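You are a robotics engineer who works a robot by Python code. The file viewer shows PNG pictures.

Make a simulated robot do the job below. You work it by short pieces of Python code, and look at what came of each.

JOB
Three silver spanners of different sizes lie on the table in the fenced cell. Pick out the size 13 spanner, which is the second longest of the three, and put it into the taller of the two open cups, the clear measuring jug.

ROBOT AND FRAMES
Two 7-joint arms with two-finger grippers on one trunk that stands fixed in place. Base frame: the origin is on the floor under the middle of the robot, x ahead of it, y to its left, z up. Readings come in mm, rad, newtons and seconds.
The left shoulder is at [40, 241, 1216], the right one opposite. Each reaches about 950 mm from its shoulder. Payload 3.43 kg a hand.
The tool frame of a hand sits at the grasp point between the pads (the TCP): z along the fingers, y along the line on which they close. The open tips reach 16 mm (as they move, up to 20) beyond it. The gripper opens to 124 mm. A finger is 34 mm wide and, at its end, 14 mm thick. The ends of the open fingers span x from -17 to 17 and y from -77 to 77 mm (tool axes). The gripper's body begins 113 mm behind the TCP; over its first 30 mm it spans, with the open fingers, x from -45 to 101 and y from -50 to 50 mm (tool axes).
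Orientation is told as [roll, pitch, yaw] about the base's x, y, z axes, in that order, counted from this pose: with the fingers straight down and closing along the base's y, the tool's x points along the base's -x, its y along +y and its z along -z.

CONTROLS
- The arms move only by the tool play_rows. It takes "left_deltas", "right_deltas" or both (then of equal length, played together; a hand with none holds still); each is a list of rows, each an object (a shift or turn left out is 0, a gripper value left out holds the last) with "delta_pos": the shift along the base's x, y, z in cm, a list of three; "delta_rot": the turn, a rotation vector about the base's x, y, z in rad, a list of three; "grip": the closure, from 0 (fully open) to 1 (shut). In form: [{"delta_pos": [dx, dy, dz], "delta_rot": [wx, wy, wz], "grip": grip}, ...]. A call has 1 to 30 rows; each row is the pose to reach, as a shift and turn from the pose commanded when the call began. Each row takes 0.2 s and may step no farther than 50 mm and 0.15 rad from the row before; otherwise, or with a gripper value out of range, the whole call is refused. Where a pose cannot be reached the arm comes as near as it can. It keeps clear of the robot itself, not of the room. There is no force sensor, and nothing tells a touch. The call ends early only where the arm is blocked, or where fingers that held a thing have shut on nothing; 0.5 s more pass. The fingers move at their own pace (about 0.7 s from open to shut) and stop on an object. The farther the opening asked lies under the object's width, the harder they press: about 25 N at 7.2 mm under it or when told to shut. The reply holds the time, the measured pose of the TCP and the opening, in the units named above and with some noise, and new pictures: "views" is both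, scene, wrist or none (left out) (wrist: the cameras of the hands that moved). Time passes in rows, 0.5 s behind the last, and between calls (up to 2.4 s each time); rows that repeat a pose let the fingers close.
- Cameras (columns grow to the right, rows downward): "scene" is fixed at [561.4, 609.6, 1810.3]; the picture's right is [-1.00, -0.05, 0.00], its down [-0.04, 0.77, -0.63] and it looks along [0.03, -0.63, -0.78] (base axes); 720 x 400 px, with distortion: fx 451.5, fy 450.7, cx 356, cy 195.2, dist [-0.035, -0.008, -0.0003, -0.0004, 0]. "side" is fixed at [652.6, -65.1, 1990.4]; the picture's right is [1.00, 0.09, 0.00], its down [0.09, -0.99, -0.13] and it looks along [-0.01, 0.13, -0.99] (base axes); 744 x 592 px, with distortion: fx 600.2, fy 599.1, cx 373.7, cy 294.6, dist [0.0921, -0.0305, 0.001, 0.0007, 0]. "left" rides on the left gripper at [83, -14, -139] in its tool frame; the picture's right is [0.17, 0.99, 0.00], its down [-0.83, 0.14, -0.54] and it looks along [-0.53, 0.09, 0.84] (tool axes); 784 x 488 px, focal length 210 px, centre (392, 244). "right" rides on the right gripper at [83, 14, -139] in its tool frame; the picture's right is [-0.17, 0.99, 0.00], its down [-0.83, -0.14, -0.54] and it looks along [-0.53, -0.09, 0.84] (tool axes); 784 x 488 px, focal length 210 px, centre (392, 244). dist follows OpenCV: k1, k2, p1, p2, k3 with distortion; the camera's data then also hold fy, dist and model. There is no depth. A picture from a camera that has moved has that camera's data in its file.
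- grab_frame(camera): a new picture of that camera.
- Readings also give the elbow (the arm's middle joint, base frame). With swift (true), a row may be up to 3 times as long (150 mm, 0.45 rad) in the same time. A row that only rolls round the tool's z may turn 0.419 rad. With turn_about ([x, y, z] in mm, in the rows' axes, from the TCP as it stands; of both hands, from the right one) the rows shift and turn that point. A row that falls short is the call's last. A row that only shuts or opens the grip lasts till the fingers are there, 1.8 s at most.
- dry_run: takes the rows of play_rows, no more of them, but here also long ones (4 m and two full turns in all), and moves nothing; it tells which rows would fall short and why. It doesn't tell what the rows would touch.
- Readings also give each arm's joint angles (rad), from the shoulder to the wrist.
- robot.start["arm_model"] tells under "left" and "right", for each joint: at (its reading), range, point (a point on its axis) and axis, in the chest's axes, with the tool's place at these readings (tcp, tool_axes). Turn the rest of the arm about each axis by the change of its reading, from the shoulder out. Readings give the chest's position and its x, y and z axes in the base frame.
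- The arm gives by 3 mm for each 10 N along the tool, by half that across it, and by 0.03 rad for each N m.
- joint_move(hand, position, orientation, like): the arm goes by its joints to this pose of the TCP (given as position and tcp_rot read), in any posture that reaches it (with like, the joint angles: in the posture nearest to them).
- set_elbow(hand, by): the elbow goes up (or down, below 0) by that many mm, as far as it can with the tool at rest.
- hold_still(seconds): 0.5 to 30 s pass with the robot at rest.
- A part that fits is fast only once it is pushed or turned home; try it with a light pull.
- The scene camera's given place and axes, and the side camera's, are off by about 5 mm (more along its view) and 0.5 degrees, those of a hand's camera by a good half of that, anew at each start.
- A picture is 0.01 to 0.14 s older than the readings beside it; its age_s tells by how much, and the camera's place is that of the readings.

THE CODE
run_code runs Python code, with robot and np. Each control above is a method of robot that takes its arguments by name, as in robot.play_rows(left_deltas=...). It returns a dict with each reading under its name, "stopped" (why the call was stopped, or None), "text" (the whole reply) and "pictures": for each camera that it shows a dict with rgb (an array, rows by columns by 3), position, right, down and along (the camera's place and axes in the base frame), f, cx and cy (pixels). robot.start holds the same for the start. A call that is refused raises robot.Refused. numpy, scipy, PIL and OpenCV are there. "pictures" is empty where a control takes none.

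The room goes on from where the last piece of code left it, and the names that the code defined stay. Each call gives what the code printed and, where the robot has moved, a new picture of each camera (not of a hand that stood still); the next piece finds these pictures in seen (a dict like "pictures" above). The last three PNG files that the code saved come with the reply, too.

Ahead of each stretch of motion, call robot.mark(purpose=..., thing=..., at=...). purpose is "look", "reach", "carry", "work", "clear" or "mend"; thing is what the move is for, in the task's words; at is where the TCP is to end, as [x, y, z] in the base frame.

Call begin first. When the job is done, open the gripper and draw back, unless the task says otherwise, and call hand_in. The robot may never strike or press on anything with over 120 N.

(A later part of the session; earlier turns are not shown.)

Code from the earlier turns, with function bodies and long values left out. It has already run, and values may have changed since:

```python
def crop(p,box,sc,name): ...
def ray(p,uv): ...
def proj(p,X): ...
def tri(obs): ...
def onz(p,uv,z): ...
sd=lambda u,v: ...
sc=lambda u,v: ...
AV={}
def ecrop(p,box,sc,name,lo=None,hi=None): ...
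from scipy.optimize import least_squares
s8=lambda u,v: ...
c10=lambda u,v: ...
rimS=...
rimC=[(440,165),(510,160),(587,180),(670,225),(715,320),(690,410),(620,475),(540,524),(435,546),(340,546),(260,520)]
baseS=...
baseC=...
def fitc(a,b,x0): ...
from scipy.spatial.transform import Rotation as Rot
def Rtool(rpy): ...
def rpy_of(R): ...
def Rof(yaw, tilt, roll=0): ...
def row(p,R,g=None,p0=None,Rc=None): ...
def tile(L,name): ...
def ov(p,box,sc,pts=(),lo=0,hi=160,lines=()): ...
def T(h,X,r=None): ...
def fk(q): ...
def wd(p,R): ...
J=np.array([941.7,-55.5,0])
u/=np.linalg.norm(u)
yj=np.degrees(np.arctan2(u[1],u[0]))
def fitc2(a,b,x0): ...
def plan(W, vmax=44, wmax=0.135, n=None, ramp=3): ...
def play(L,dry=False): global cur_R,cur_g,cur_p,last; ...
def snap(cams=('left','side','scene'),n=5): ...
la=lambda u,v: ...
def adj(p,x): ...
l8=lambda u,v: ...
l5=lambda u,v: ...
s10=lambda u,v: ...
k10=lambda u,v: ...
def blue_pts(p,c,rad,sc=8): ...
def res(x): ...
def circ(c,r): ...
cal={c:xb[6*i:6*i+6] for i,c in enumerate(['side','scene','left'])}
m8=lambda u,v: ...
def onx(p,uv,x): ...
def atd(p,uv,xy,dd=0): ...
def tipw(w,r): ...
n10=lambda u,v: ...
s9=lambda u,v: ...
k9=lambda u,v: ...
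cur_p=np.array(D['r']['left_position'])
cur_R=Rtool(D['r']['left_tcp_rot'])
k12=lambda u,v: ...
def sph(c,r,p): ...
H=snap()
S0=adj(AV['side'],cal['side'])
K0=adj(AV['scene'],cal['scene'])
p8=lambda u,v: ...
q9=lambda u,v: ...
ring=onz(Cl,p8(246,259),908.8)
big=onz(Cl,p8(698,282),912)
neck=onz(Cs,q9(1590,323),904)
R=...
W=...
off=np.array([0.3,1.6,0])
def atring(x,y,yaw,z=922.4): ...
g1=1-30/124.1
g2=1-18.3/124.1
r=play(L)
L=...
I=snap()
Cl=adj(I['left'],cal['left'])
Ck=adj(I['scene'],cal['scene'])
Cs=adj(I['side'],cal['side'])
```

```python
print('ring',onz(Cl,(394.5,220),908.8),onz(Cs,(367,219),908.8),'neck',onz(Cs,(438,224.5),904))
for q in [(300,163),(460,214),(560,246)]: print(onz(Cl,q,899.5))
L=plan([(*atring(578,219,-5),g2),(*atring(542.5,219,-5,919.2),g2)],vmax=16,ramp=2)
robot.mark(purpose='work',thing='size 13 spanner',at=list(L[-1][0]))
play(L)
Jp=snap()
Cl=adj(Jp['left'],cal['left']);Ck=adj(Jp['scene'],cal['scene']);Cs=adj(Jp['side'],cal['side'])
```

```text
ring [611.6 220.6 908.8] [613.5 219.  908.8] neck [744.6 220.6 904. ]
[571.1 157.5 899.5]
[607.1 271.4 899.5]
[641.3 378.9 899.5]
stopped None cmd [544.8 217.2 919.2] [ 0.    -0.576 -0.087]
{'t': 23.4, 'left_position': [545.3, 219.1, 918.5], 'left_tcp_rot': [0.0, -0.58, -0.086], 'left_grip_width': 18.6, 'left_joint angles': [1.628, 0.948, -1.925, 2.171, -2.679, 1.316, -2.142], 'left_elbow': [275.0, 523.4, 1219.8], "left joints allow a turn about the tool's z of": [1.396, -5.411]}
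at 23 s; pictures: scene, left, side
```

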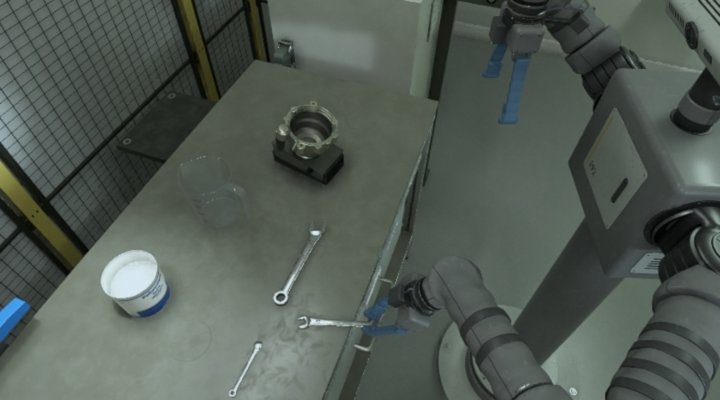

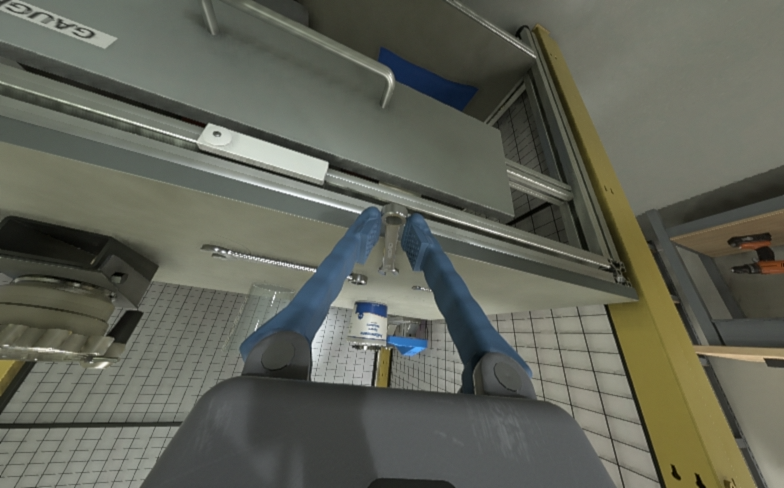

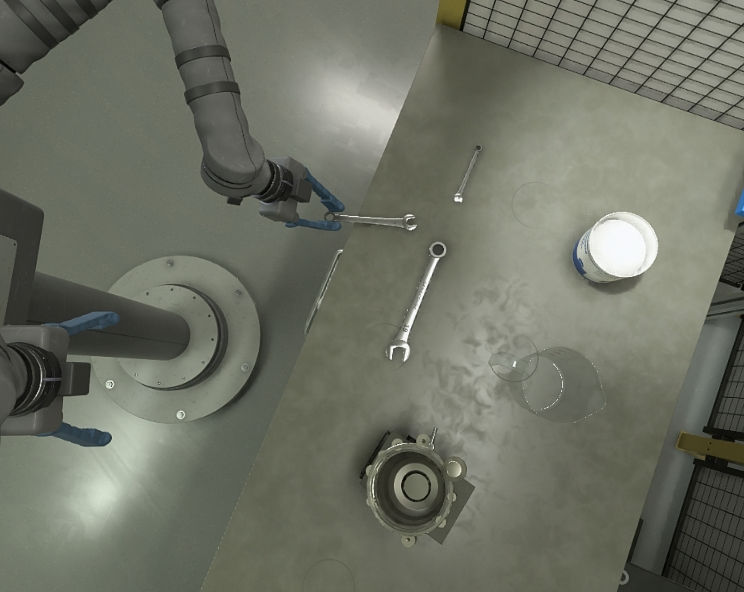

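```python
tile([ov(Cl,(330,175,450,295),8,hi=200),ov(Ck,(285,270,405,370),8,hi=200)],'d.png')
tile([ov(Cs,(305,180,435,260),12,hi=200)],'e.png')
```

```text
at 23 s; pictures: d.png, e.png
```

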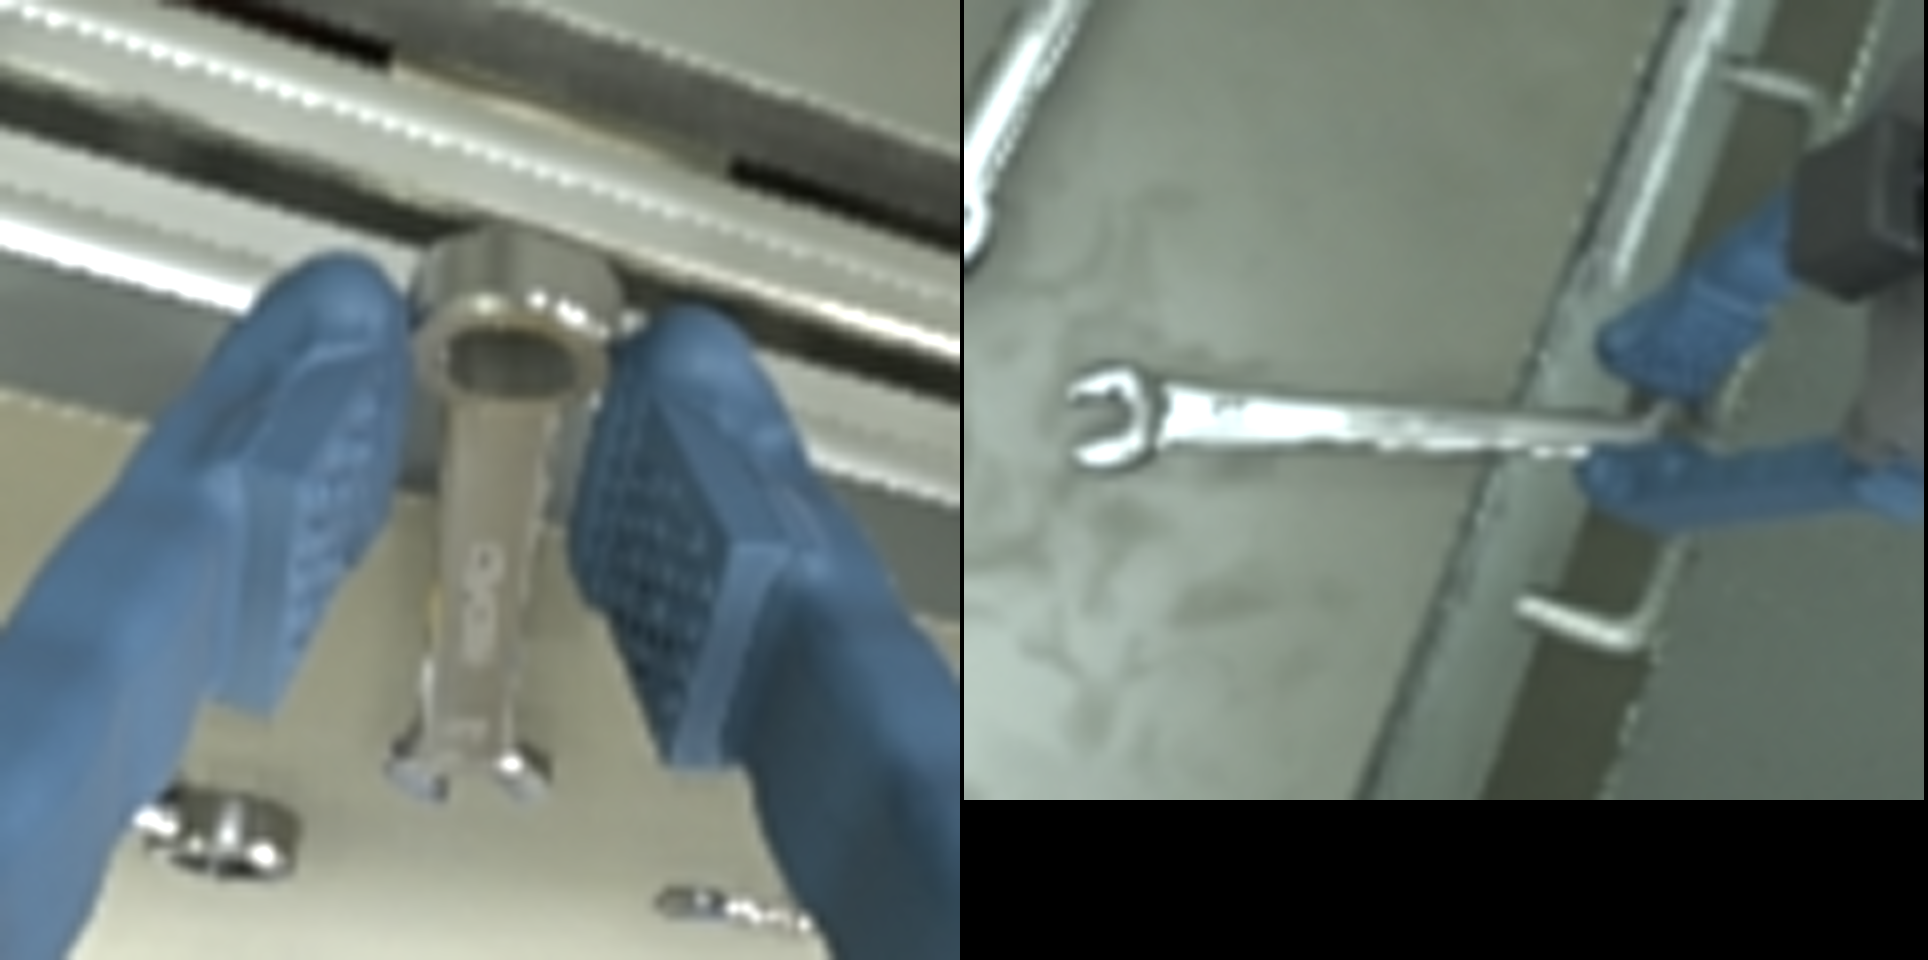

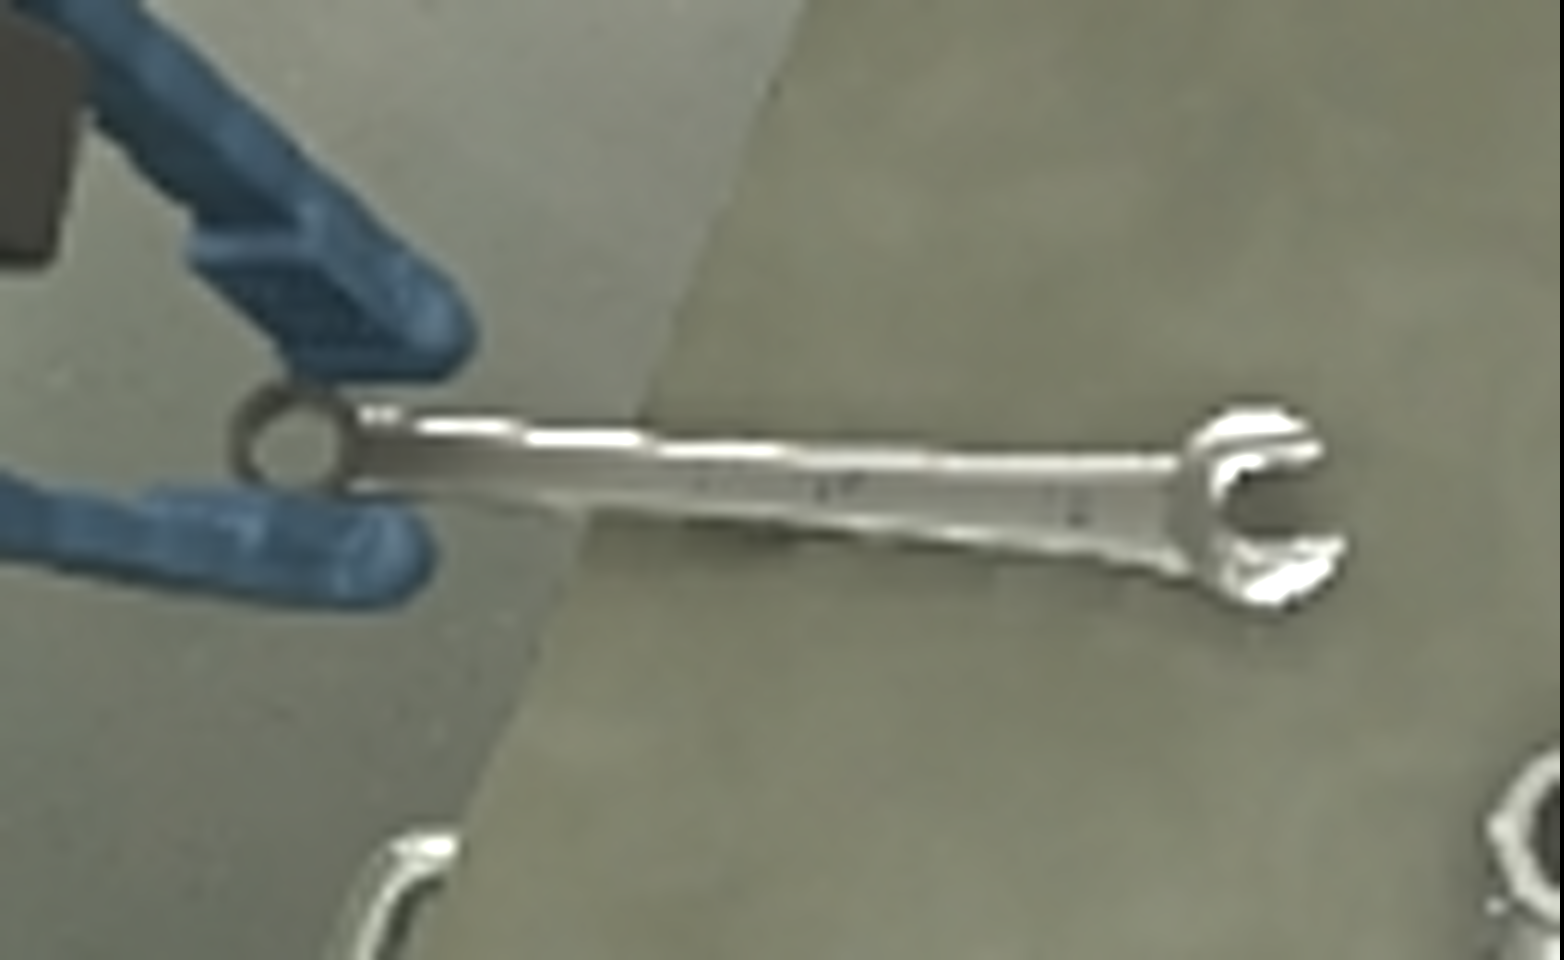

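```python
e12=lambda u,v:(u/12+305-.5,v/12+180-.5)
print([onz(Cs,e12(*q),z) for q,z in [((297,447),905),((232,445),903),((612,465),900),((480,456),903),((1170,513),906)]])
off=np.array([0.6,1.2,-0.4])
Rg=Rof(-56,90,-90);c1=np.array([569.5,220.3,901.6])-off
c0=cur_p+9.5*cur_R[:,2]
g3=1-40/124.1
n=15;pr=np.minimum(1,np.minimum(np.arange(1,n+1),np.arange(n,0,-1))/3.5);ss=np.cumsum(pr)/pr.sum()
rv=Rot.from_matrix(Rg@cur_R.T).as_rotvec()
L=[(cur_p.copy(),cur_R.copy(),g3)]
for s_ in ss:
    R=Rot.from_rotvec(rv*s_).as_matrix()@cur_R
    L.append((c0+(c1-c0)*s_-9.5*R[:,2],R,g3 if s_<0.8 else 1-28/124.1))
if play(L,True):
    robot.mark(purpose='reach',thing='size 13 spanner',at=list(L[-1][0]))
    play(L);Kp=snap()
    Cl=adj(Kp['left'],cal['left']);Ck=adj(Kp['scene'],cal['scene']);Cs=adj(Kp['side'],cal['side']);w=Kp['r']['left_grip_width']
    tile([ov(Cl,(330,175,450,335),6,hi=200),ov(Cs,(305,160,435,260),9,hi=200,lines=tipw(w,Kp['r']))],'f.png')
```

```text
[array([543.5, 218.5, 905. ]), array([533.3, 218.5, 903. ]), array([591.8, 221. , 900. ]), array([571.6, 219.9, 903. ]), array([678.1, 218.9, 906. ])]
16 every row is in reach
stopped None cmd [563.6 227.  902. ] [-1.571  0.     0.593]
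{'t': 28.6, 'left_position': [563.6, 229.1, 902.0], 'left_tcp_rot': [-1.572, 0.002, 0.596], 'left_grip_width': 27.6, 'left_joint angles': [1.265, 1.07, -2.096, 1.597, -1.976, -0.969, -1.011], 'left_elbow': [224.4, 547.9, 1142.8], "left joints allow a turn about the tool's z of": [2.094, -4.014]}
at 29 s; pictures: scene, left, side, f.png
```

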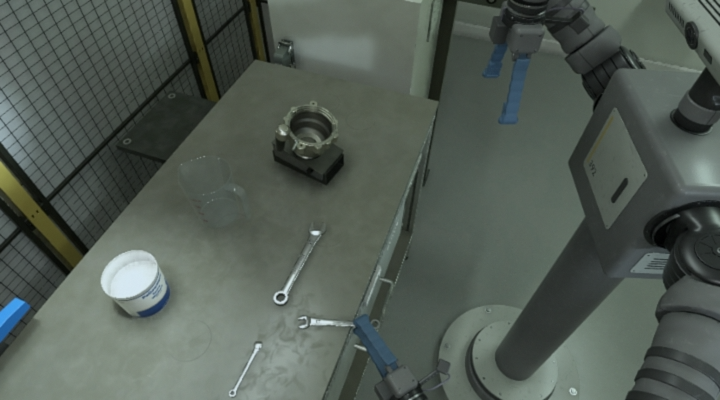

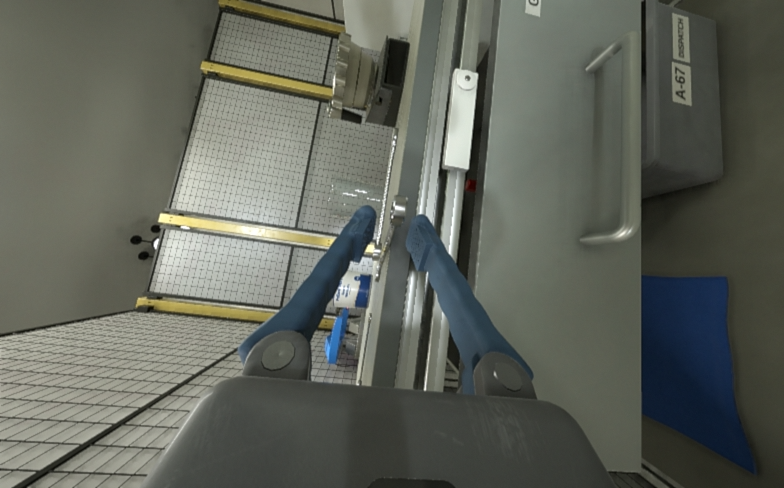

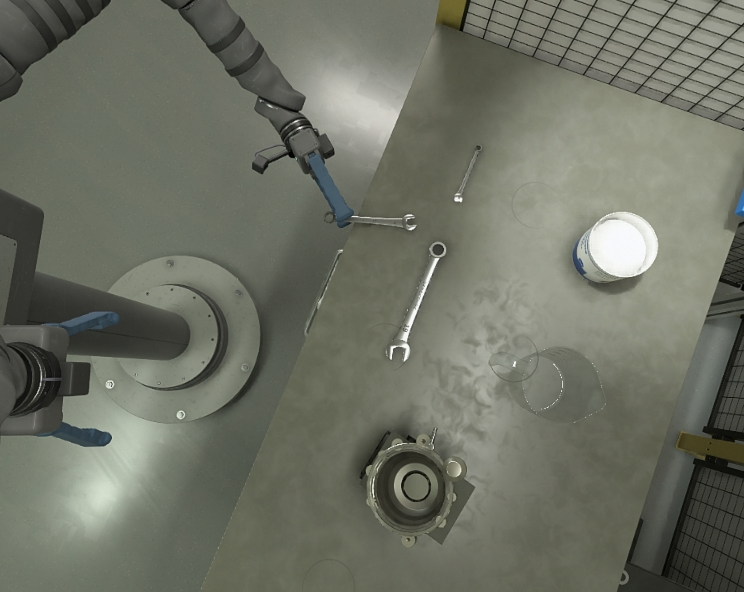

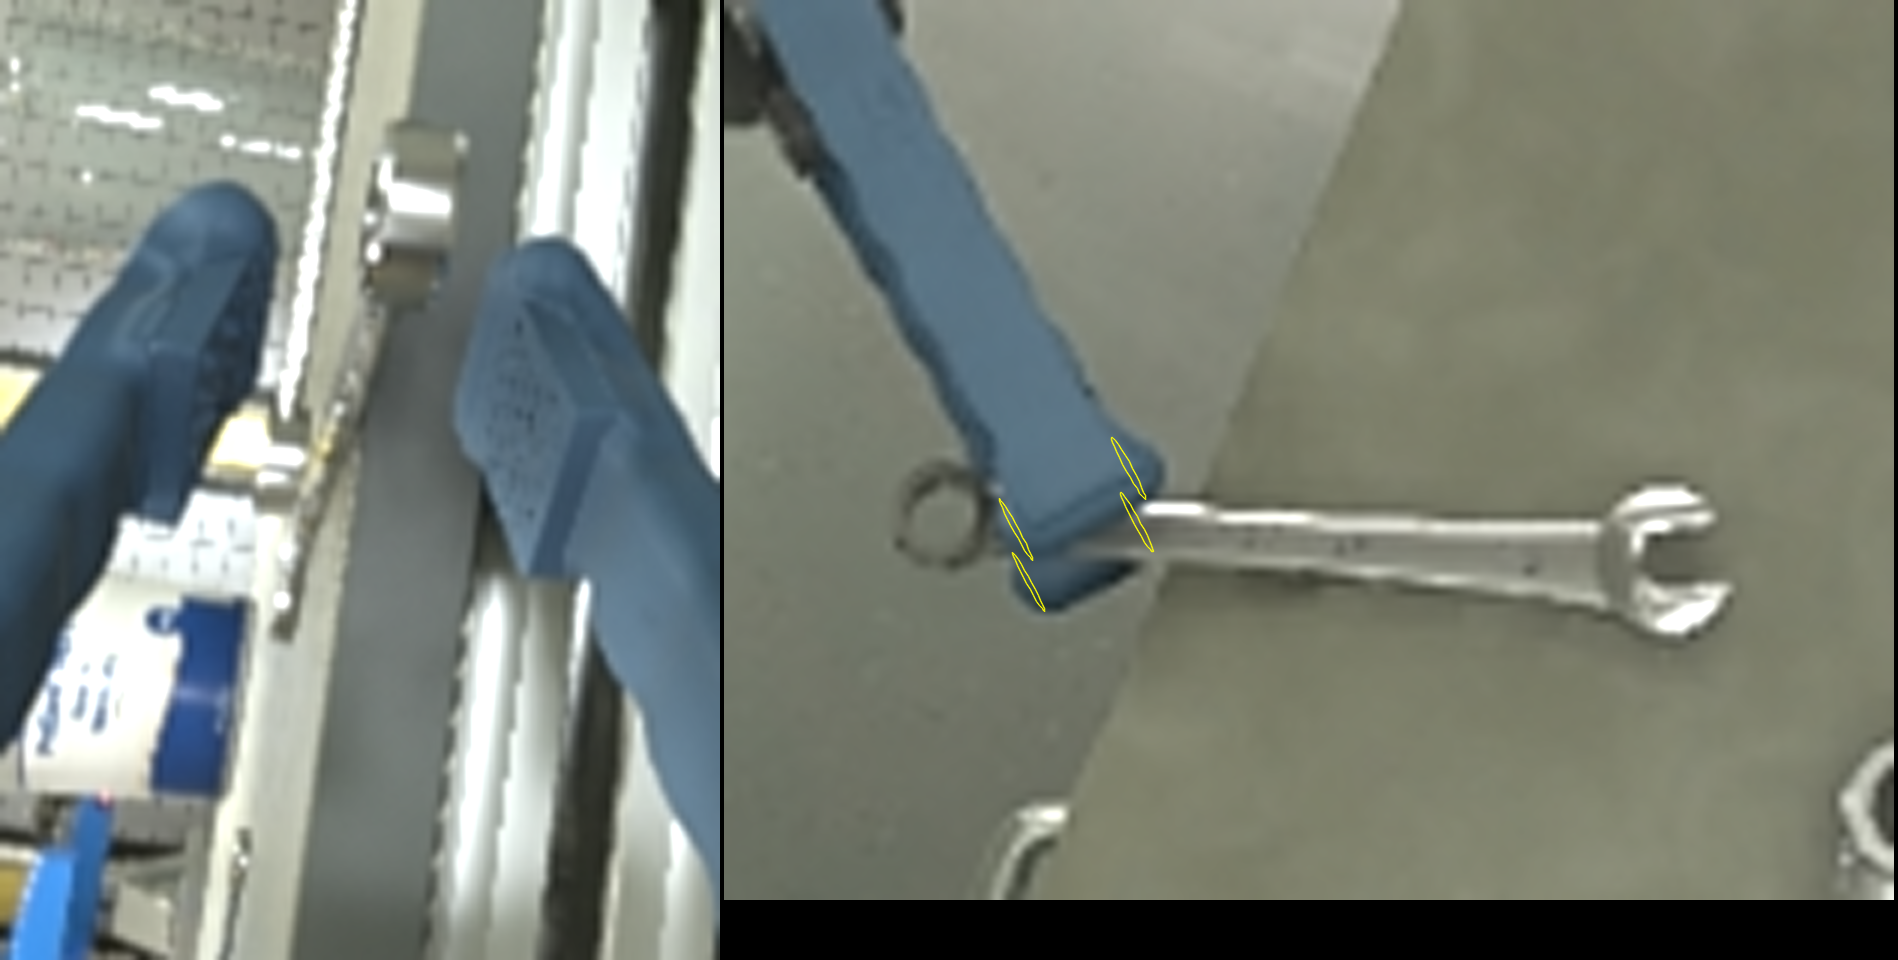

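```python
p=cur_p+[-0.9,-3.5,0.2]
robot.mark(purpose='reach',thing='size 13 spanner',at=list(p))
play([(cur_p+[-0.6,-2.3,0.1],Rg,0.83),(p,Rg,0.88),(p,Rg,1.0)]);Mp=snap()
Cl=adj(Mp['left'],cal['left']);Ck=adj(Mp['scene'],cal['scene']);Cs=adj(Mp['side'],cal['side']);w=Mp['r']['left_grip_width']
tile([ov(Cl,(330,175,450,335),6,hi=200),ov(Cs,(305,160,435,260),9,hi=200,lines=tipw(w,Mp['r']))],'g.png')
# jug in the refined camera frames
def fitj(a,b,x0):
    def res(x):
        r=[]
        for p,L_,f in ((S0,a,s8),(K0,b,c10)):
            for q in L_:
                o,v=ray(p,f(*q));X=o+v*(x[2]-o[2])/v[2];r.append(np.hypot(*(X[:2]-x[:2]))-x[3])
        return r
    return least_squares(res,x0).x.round(1)
print(fitj(rimS,rimC,[950,-50,1040,55]),fitj(baseS,baseC,[950,-50,900,50]))
```

```text
stopped None cmd [562.7 223.5 902.2] [-1.571 -0.     0.593]
{'t': 29.8, 'left_position': [563.3, 223.5, 901.2], 'left_tcp_rot': [-1.574, 0.003, 0.595], 'left_grip_width': 4.3, 'left_joint angles': [1.26, 1.068, -2.091, 1.606, -1.969, -0.96, -1.025], 'left_elbow': [226.9, 549.2, 1139.7], "left joints allow a turn about the tool's z of": [2.094, -4.014]}
[ 936.5  -52.4 1045.9   58.4] [935.9 -52.1 905.4  48.5]
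at 30 s; pictures: scene, left, side, g.png
```

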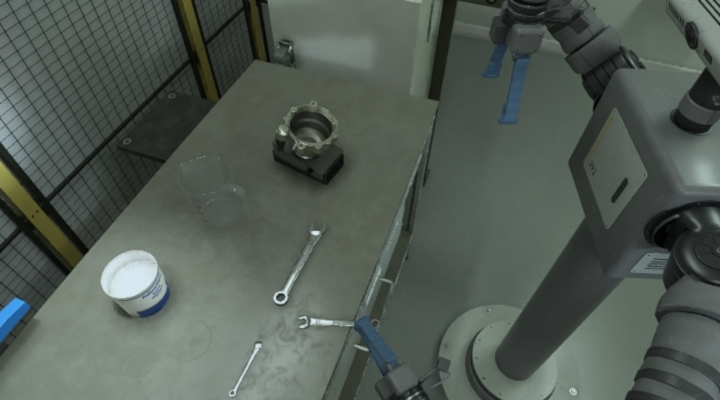

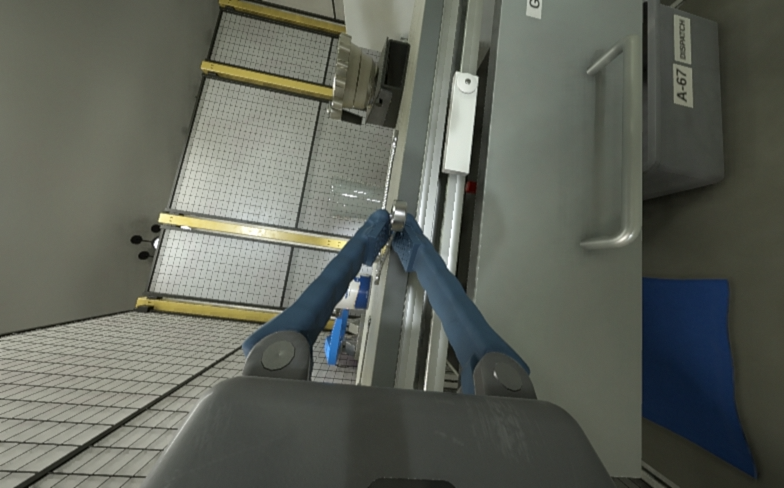

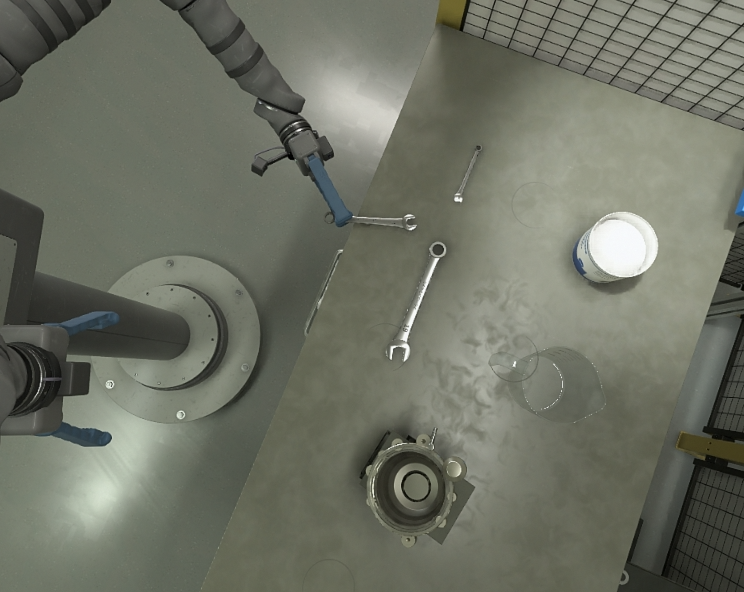

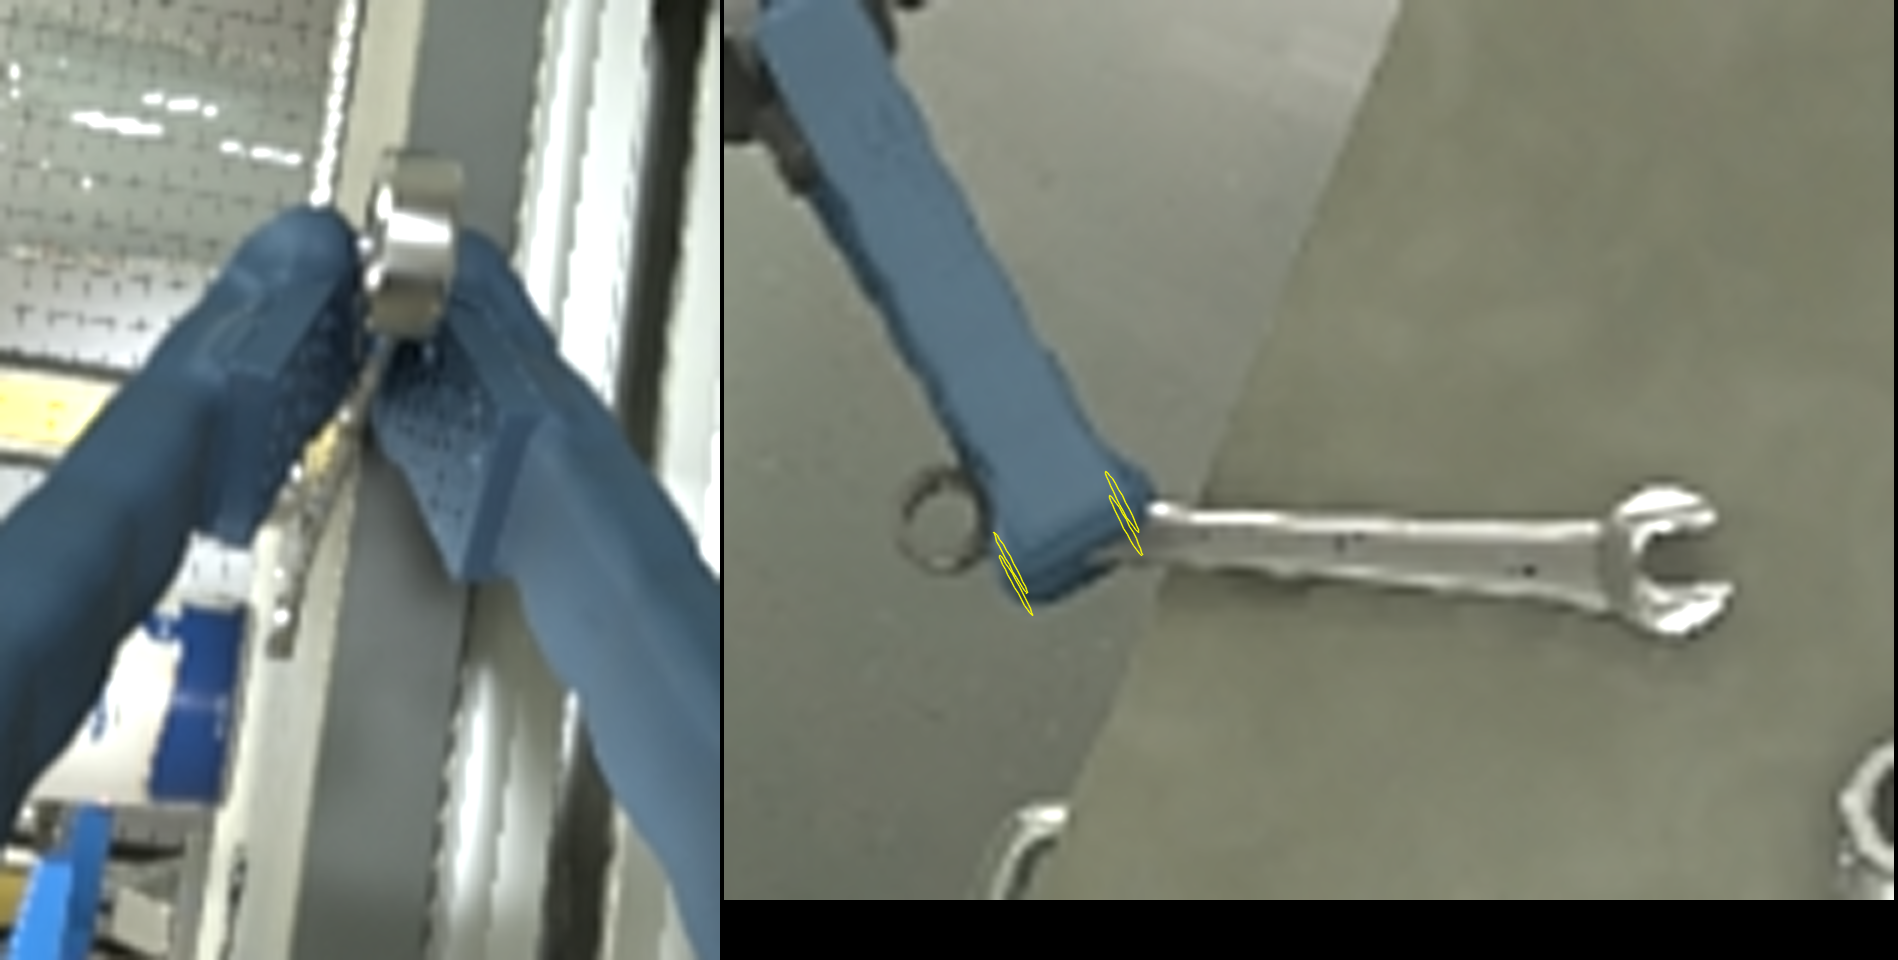

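```python
J=np.array([936.3,-52.3,0]);u=(J-[40,241.2,0]);u/=np.linalg.norm(u);yj=np.degrees(np.arctan2(u[1],u[0]))
W1=[((566,223,935),Rof(-56,89,-90),1.0),((615,208,985),Rof(-52,84,-93),1.0)]
W2=[((760,110,1150),Rof(-35,76,-150),1.0),(J-28*u+[0,0,1215],Rof(yj,69,-180),1.0)]
W3=[(J-27*u+[0,0,1130],Rof(yj,69,-180),1.0),(J-25*u+[0,0,1050],Rof(yj,68,-180),1.0)]
print([round(float(wd(*w[:2])),1) for w in W2+W3])
t=robot.dry_run(left_deltas=[row(*w) for w in W1+W2+W3])['text'];print(t)
if 'every row' in t:
    robot.mark(purpose='carry',thing='size 13 spanner',at=list(W3[-1][0]))
    play(plan(W1,vmax=24,ramp=3));N=snap()
    Cl=adj(N['left'],cal['left']);Cs=adj(N['side'],cal['side']);w=N['r']['left_grip_width']
    tile([ov(Cl,(330,175,450,335),6,hi=200),ov(Cs,(335,160,465,260),9,hi=200,lines=tipw(w,N['r']))],'h.png')
```

```text
[525.3, 691.9, 687.4, 694.9]
every row is in reach
stopped None cmd [615. 208. 985.] [-1.466  0.052  0.669]
{'t': 32.1, 'left_position': [615.6, 210.9, 984.5], 'left_tcp_rot': [-1.47, 0.05, 0.672], 'left_grip_width': 4.3, 'left_joint angles': [1.527, 1.098, -2.11, 1.745, -2.005, -0.585, -0.995], 'left_elbow': [231.6, 554.2, 1191.4], "left joints allow a turn about the tool's z of": [2.443, -4.014]}
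at 32 s; pictures: scene, left, side, h.png
```

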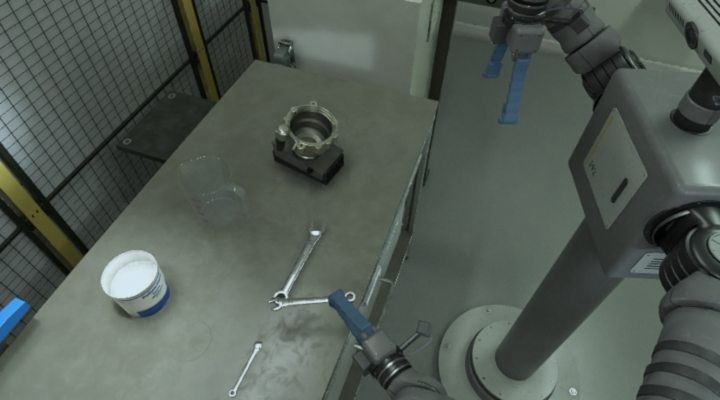

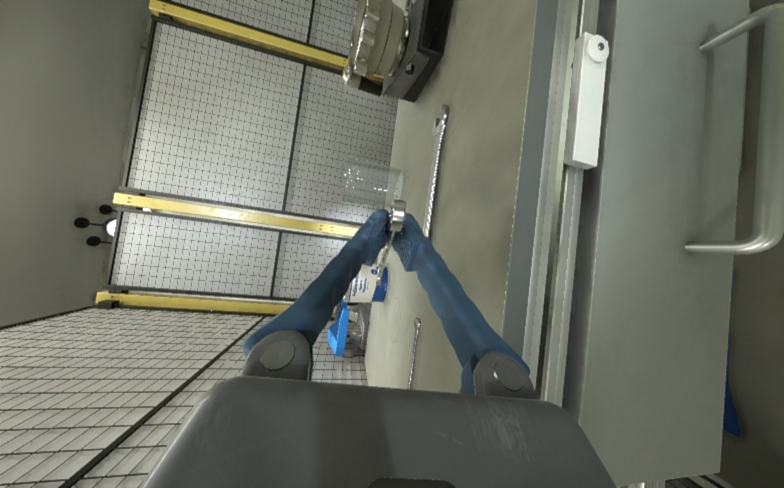

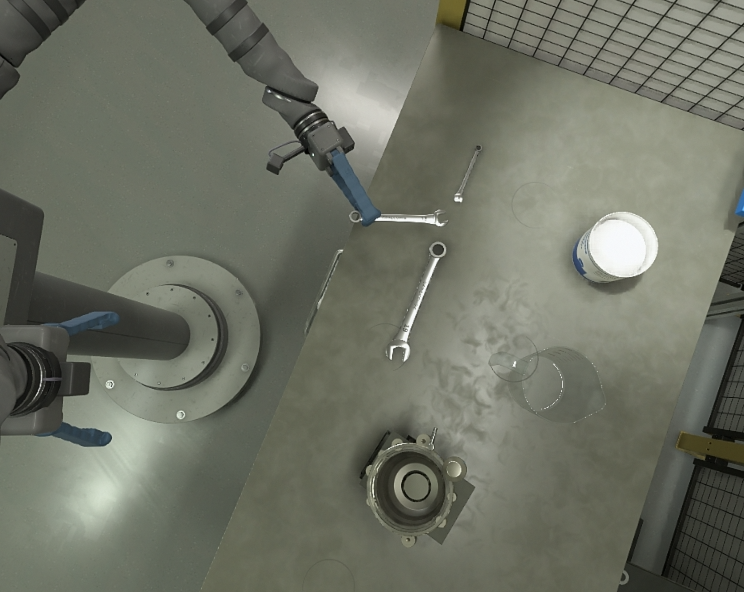

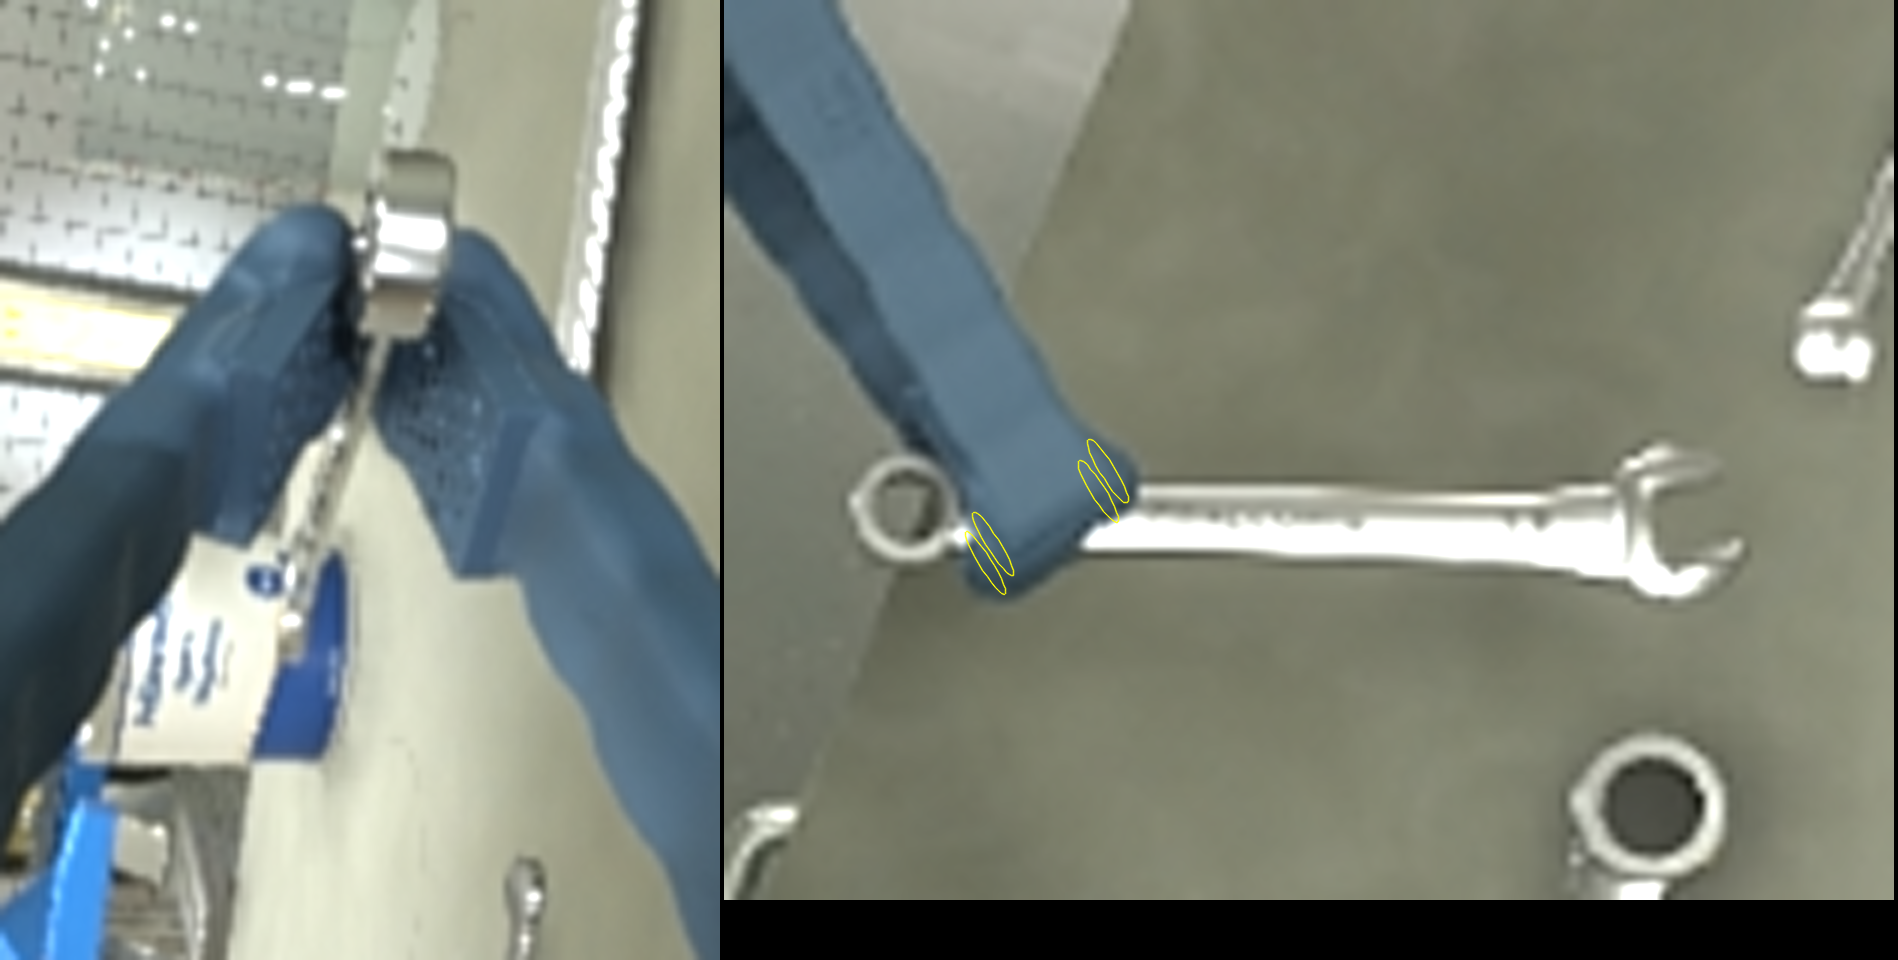

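```python
tipT=np.array([-115.8,0,83.5])
W2=[((770,95,1170),Rof(-33,75,-148),1.0),(J-28*u+[0,-1.2,1205],Rof(yj,69,-180),1.0)]
L=plan(W2,vmax=40,wmax=0.125,ramp=3)
ok=True
for p,R,g in L:
    t=p+R@tipT;d=np.linalg.norm((t-J)[:2]);d2=np.linalg.norm(t[:2]-[1043,188])
    print(t.round(),round(d),round(d2),end=' | ')
    if (d<125 and t[2]<1058) or t[2]<940 or d2<90: ok=False
print(ok)
if ok and play(L,True):
    robot.mark(purpose='carry',thing='size 13 spanner',at=list(W3[-1][0]))
    play(L);O=snap()
    Cl=adj(O['left'],cal['left']);Cs=adj(O['side'],cal['side']);Ck=adj(O['scene'],cal['scene'])
    jl=[circ([J[0],J[1],1046],58.4),circ([J[0],J[1],903],48.5)];tp=T('left',tipT,O['r'])
    tile([ov(Cl,(300,190,480,400),5,hi=200,lines=jl,pts=tp),ov(Ck,(150,70,290,240),6,hi=180,lines=jl,pts=tp)],'i.png')
```

```text
[760. 214. 975.] 320 284 | [767. 214. 984.] 316 277 | [776. 212. 997.] 309 268 | [ 787.  206. 1010.] 298 257 | [ 797.  197. 1021.] 286 246 | [ 807.  186. 1030.] 271 236 | [ 817.  172. 1038.] 254 226 | [ 827.  156. 1045.] 235 218 | [ 838.  138. 1050.] 214 211 | [ 849.  118. 1053.] 191 206 | [ 862.   95. 1056.] 165 204 | [ 876.   68. 1059.] 135 205 | [ 893.   38. 1063.] 100 212 | [ 911.    5. 1066.] 63 226 | [ 927.  -25. 1067.] 29 242 | [ 939.  -46. 1067.] 7 256 | [ 944.  -56. 1067.] 9 263 | True
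17 every row is in reach
stopped None cmd [ 909.7  -44.8 1205. ] [-0.     1.204  2.825]
{'t': 36.5, 'left_position': [909.8, -43.3, 1204.1], 'left_tcp_rot': [-0.014, 1.208, 2.814], 'left_grip_width': 4.3, 'left_joint angles': [1.868, -0.129, -2.304, 0.545, 1.861, -0.384, -2.384], 'left_elbow': [389.3, 172.5, 1300.4], "left joints allow a turn about the tool's z of": [0.524, -5.585]}
at 36 s; pictures: scene, left, side, i.png
```

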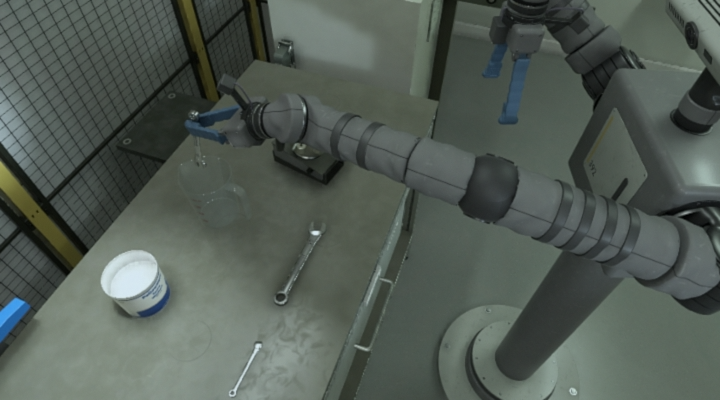

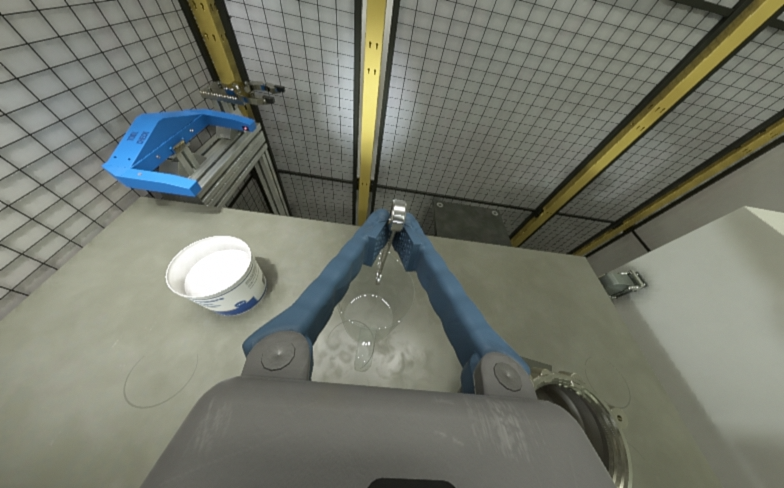

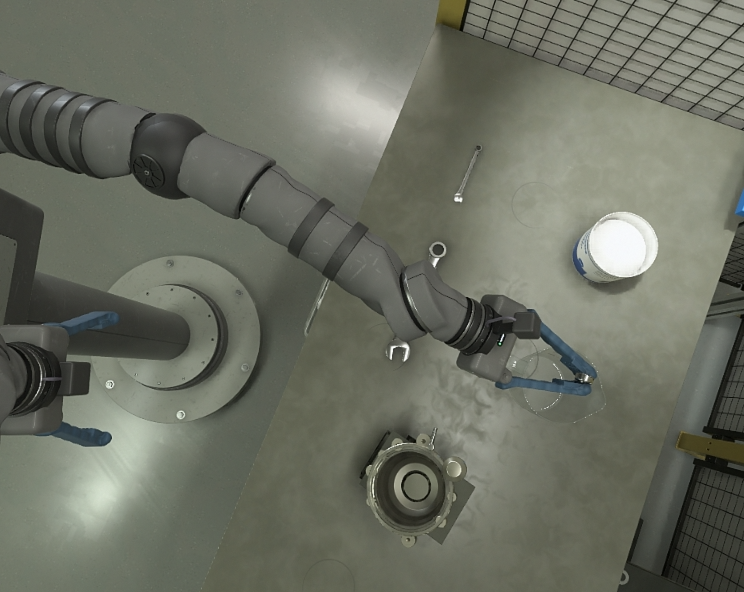

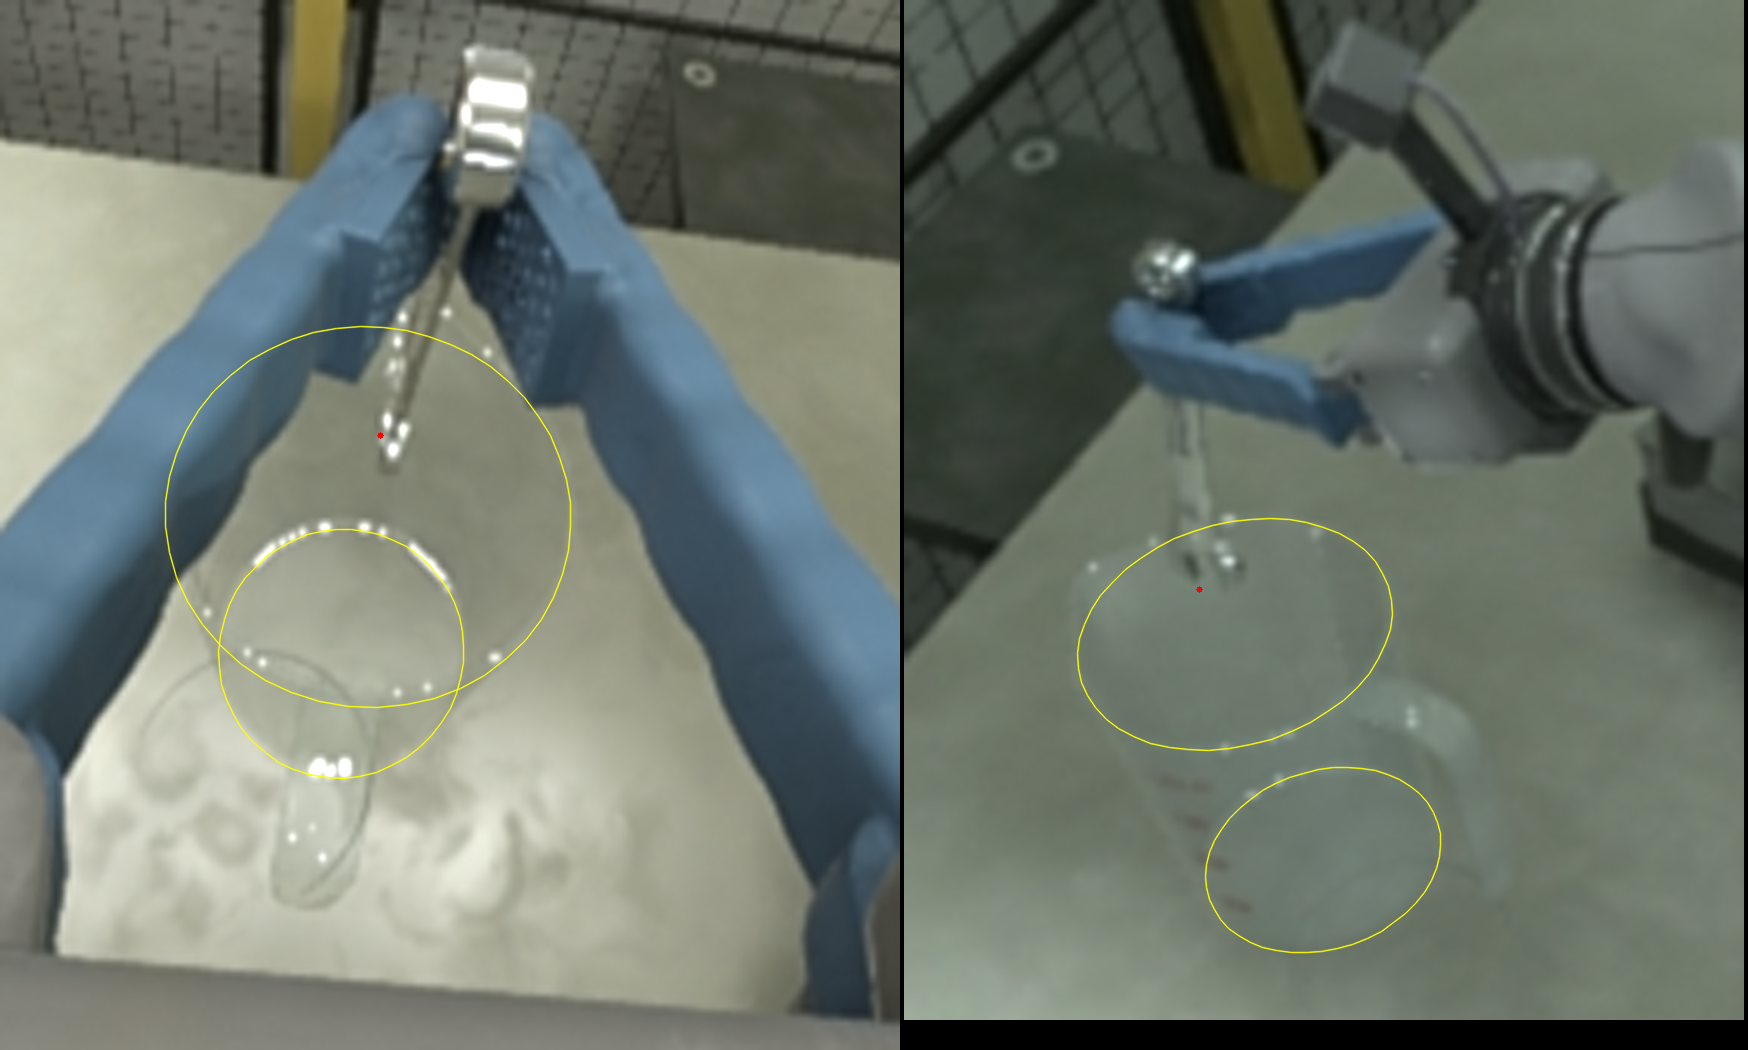

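```python
W3=[(J-22.5*u+[0,-1.2,1052],Rof(yj,68,-180),1.0)]
L=plan(W3,vmax=26,ramp=3)
print([round(float(wd(*w[:2])),1) for w in L])
if play(L,True):
    robot.mark(purpose='carry',thing='size 13 spanner',at=list(W3[-1][0]))
    play(L);Q=snap()
    Cl=adj(Q['left'],cal['left']);Cs=adj(Q['side'],cal['side']);Ck=adj(Q['scene'],cal['scene'])
    tp=T('left',tipT,Q['r']);print(tp)
    tile([ov(Cl,(280,170,500,380),5,hi=200,lines=jl,pts=tp),ov(Ck,(160,120,290,240),7,hi=160,lines=jl,pts=tp)],'j.png')
```

```text
[690.7, 690.1, 689.7, 689.9, 690.9, 692.7, 694.9, 696.6, 697.6]
9 every row is in reach
stopped None cmd [ 914.9  -46.5 1052. ] [-0.     1.187  2.825]
{'t': 38.7, 'left_position': [913.2, -45.8, 1052.5], 'left_tcp_rot': [0.002, 1.192, 2.827], 'left_grip_width': 4.3, 'left_joint angles': [1.564, -0.14, -2.072, 0.426, 1.293, -0.302, -2.194], 'left_elbow': [400.7, 162.7, 1200.4], "left joints allow a turn about the tool's z of": [0.873, -6.283]}
[[946.2   -56.714 914.031]]
at 39 s; pictures: scene, left, side
```

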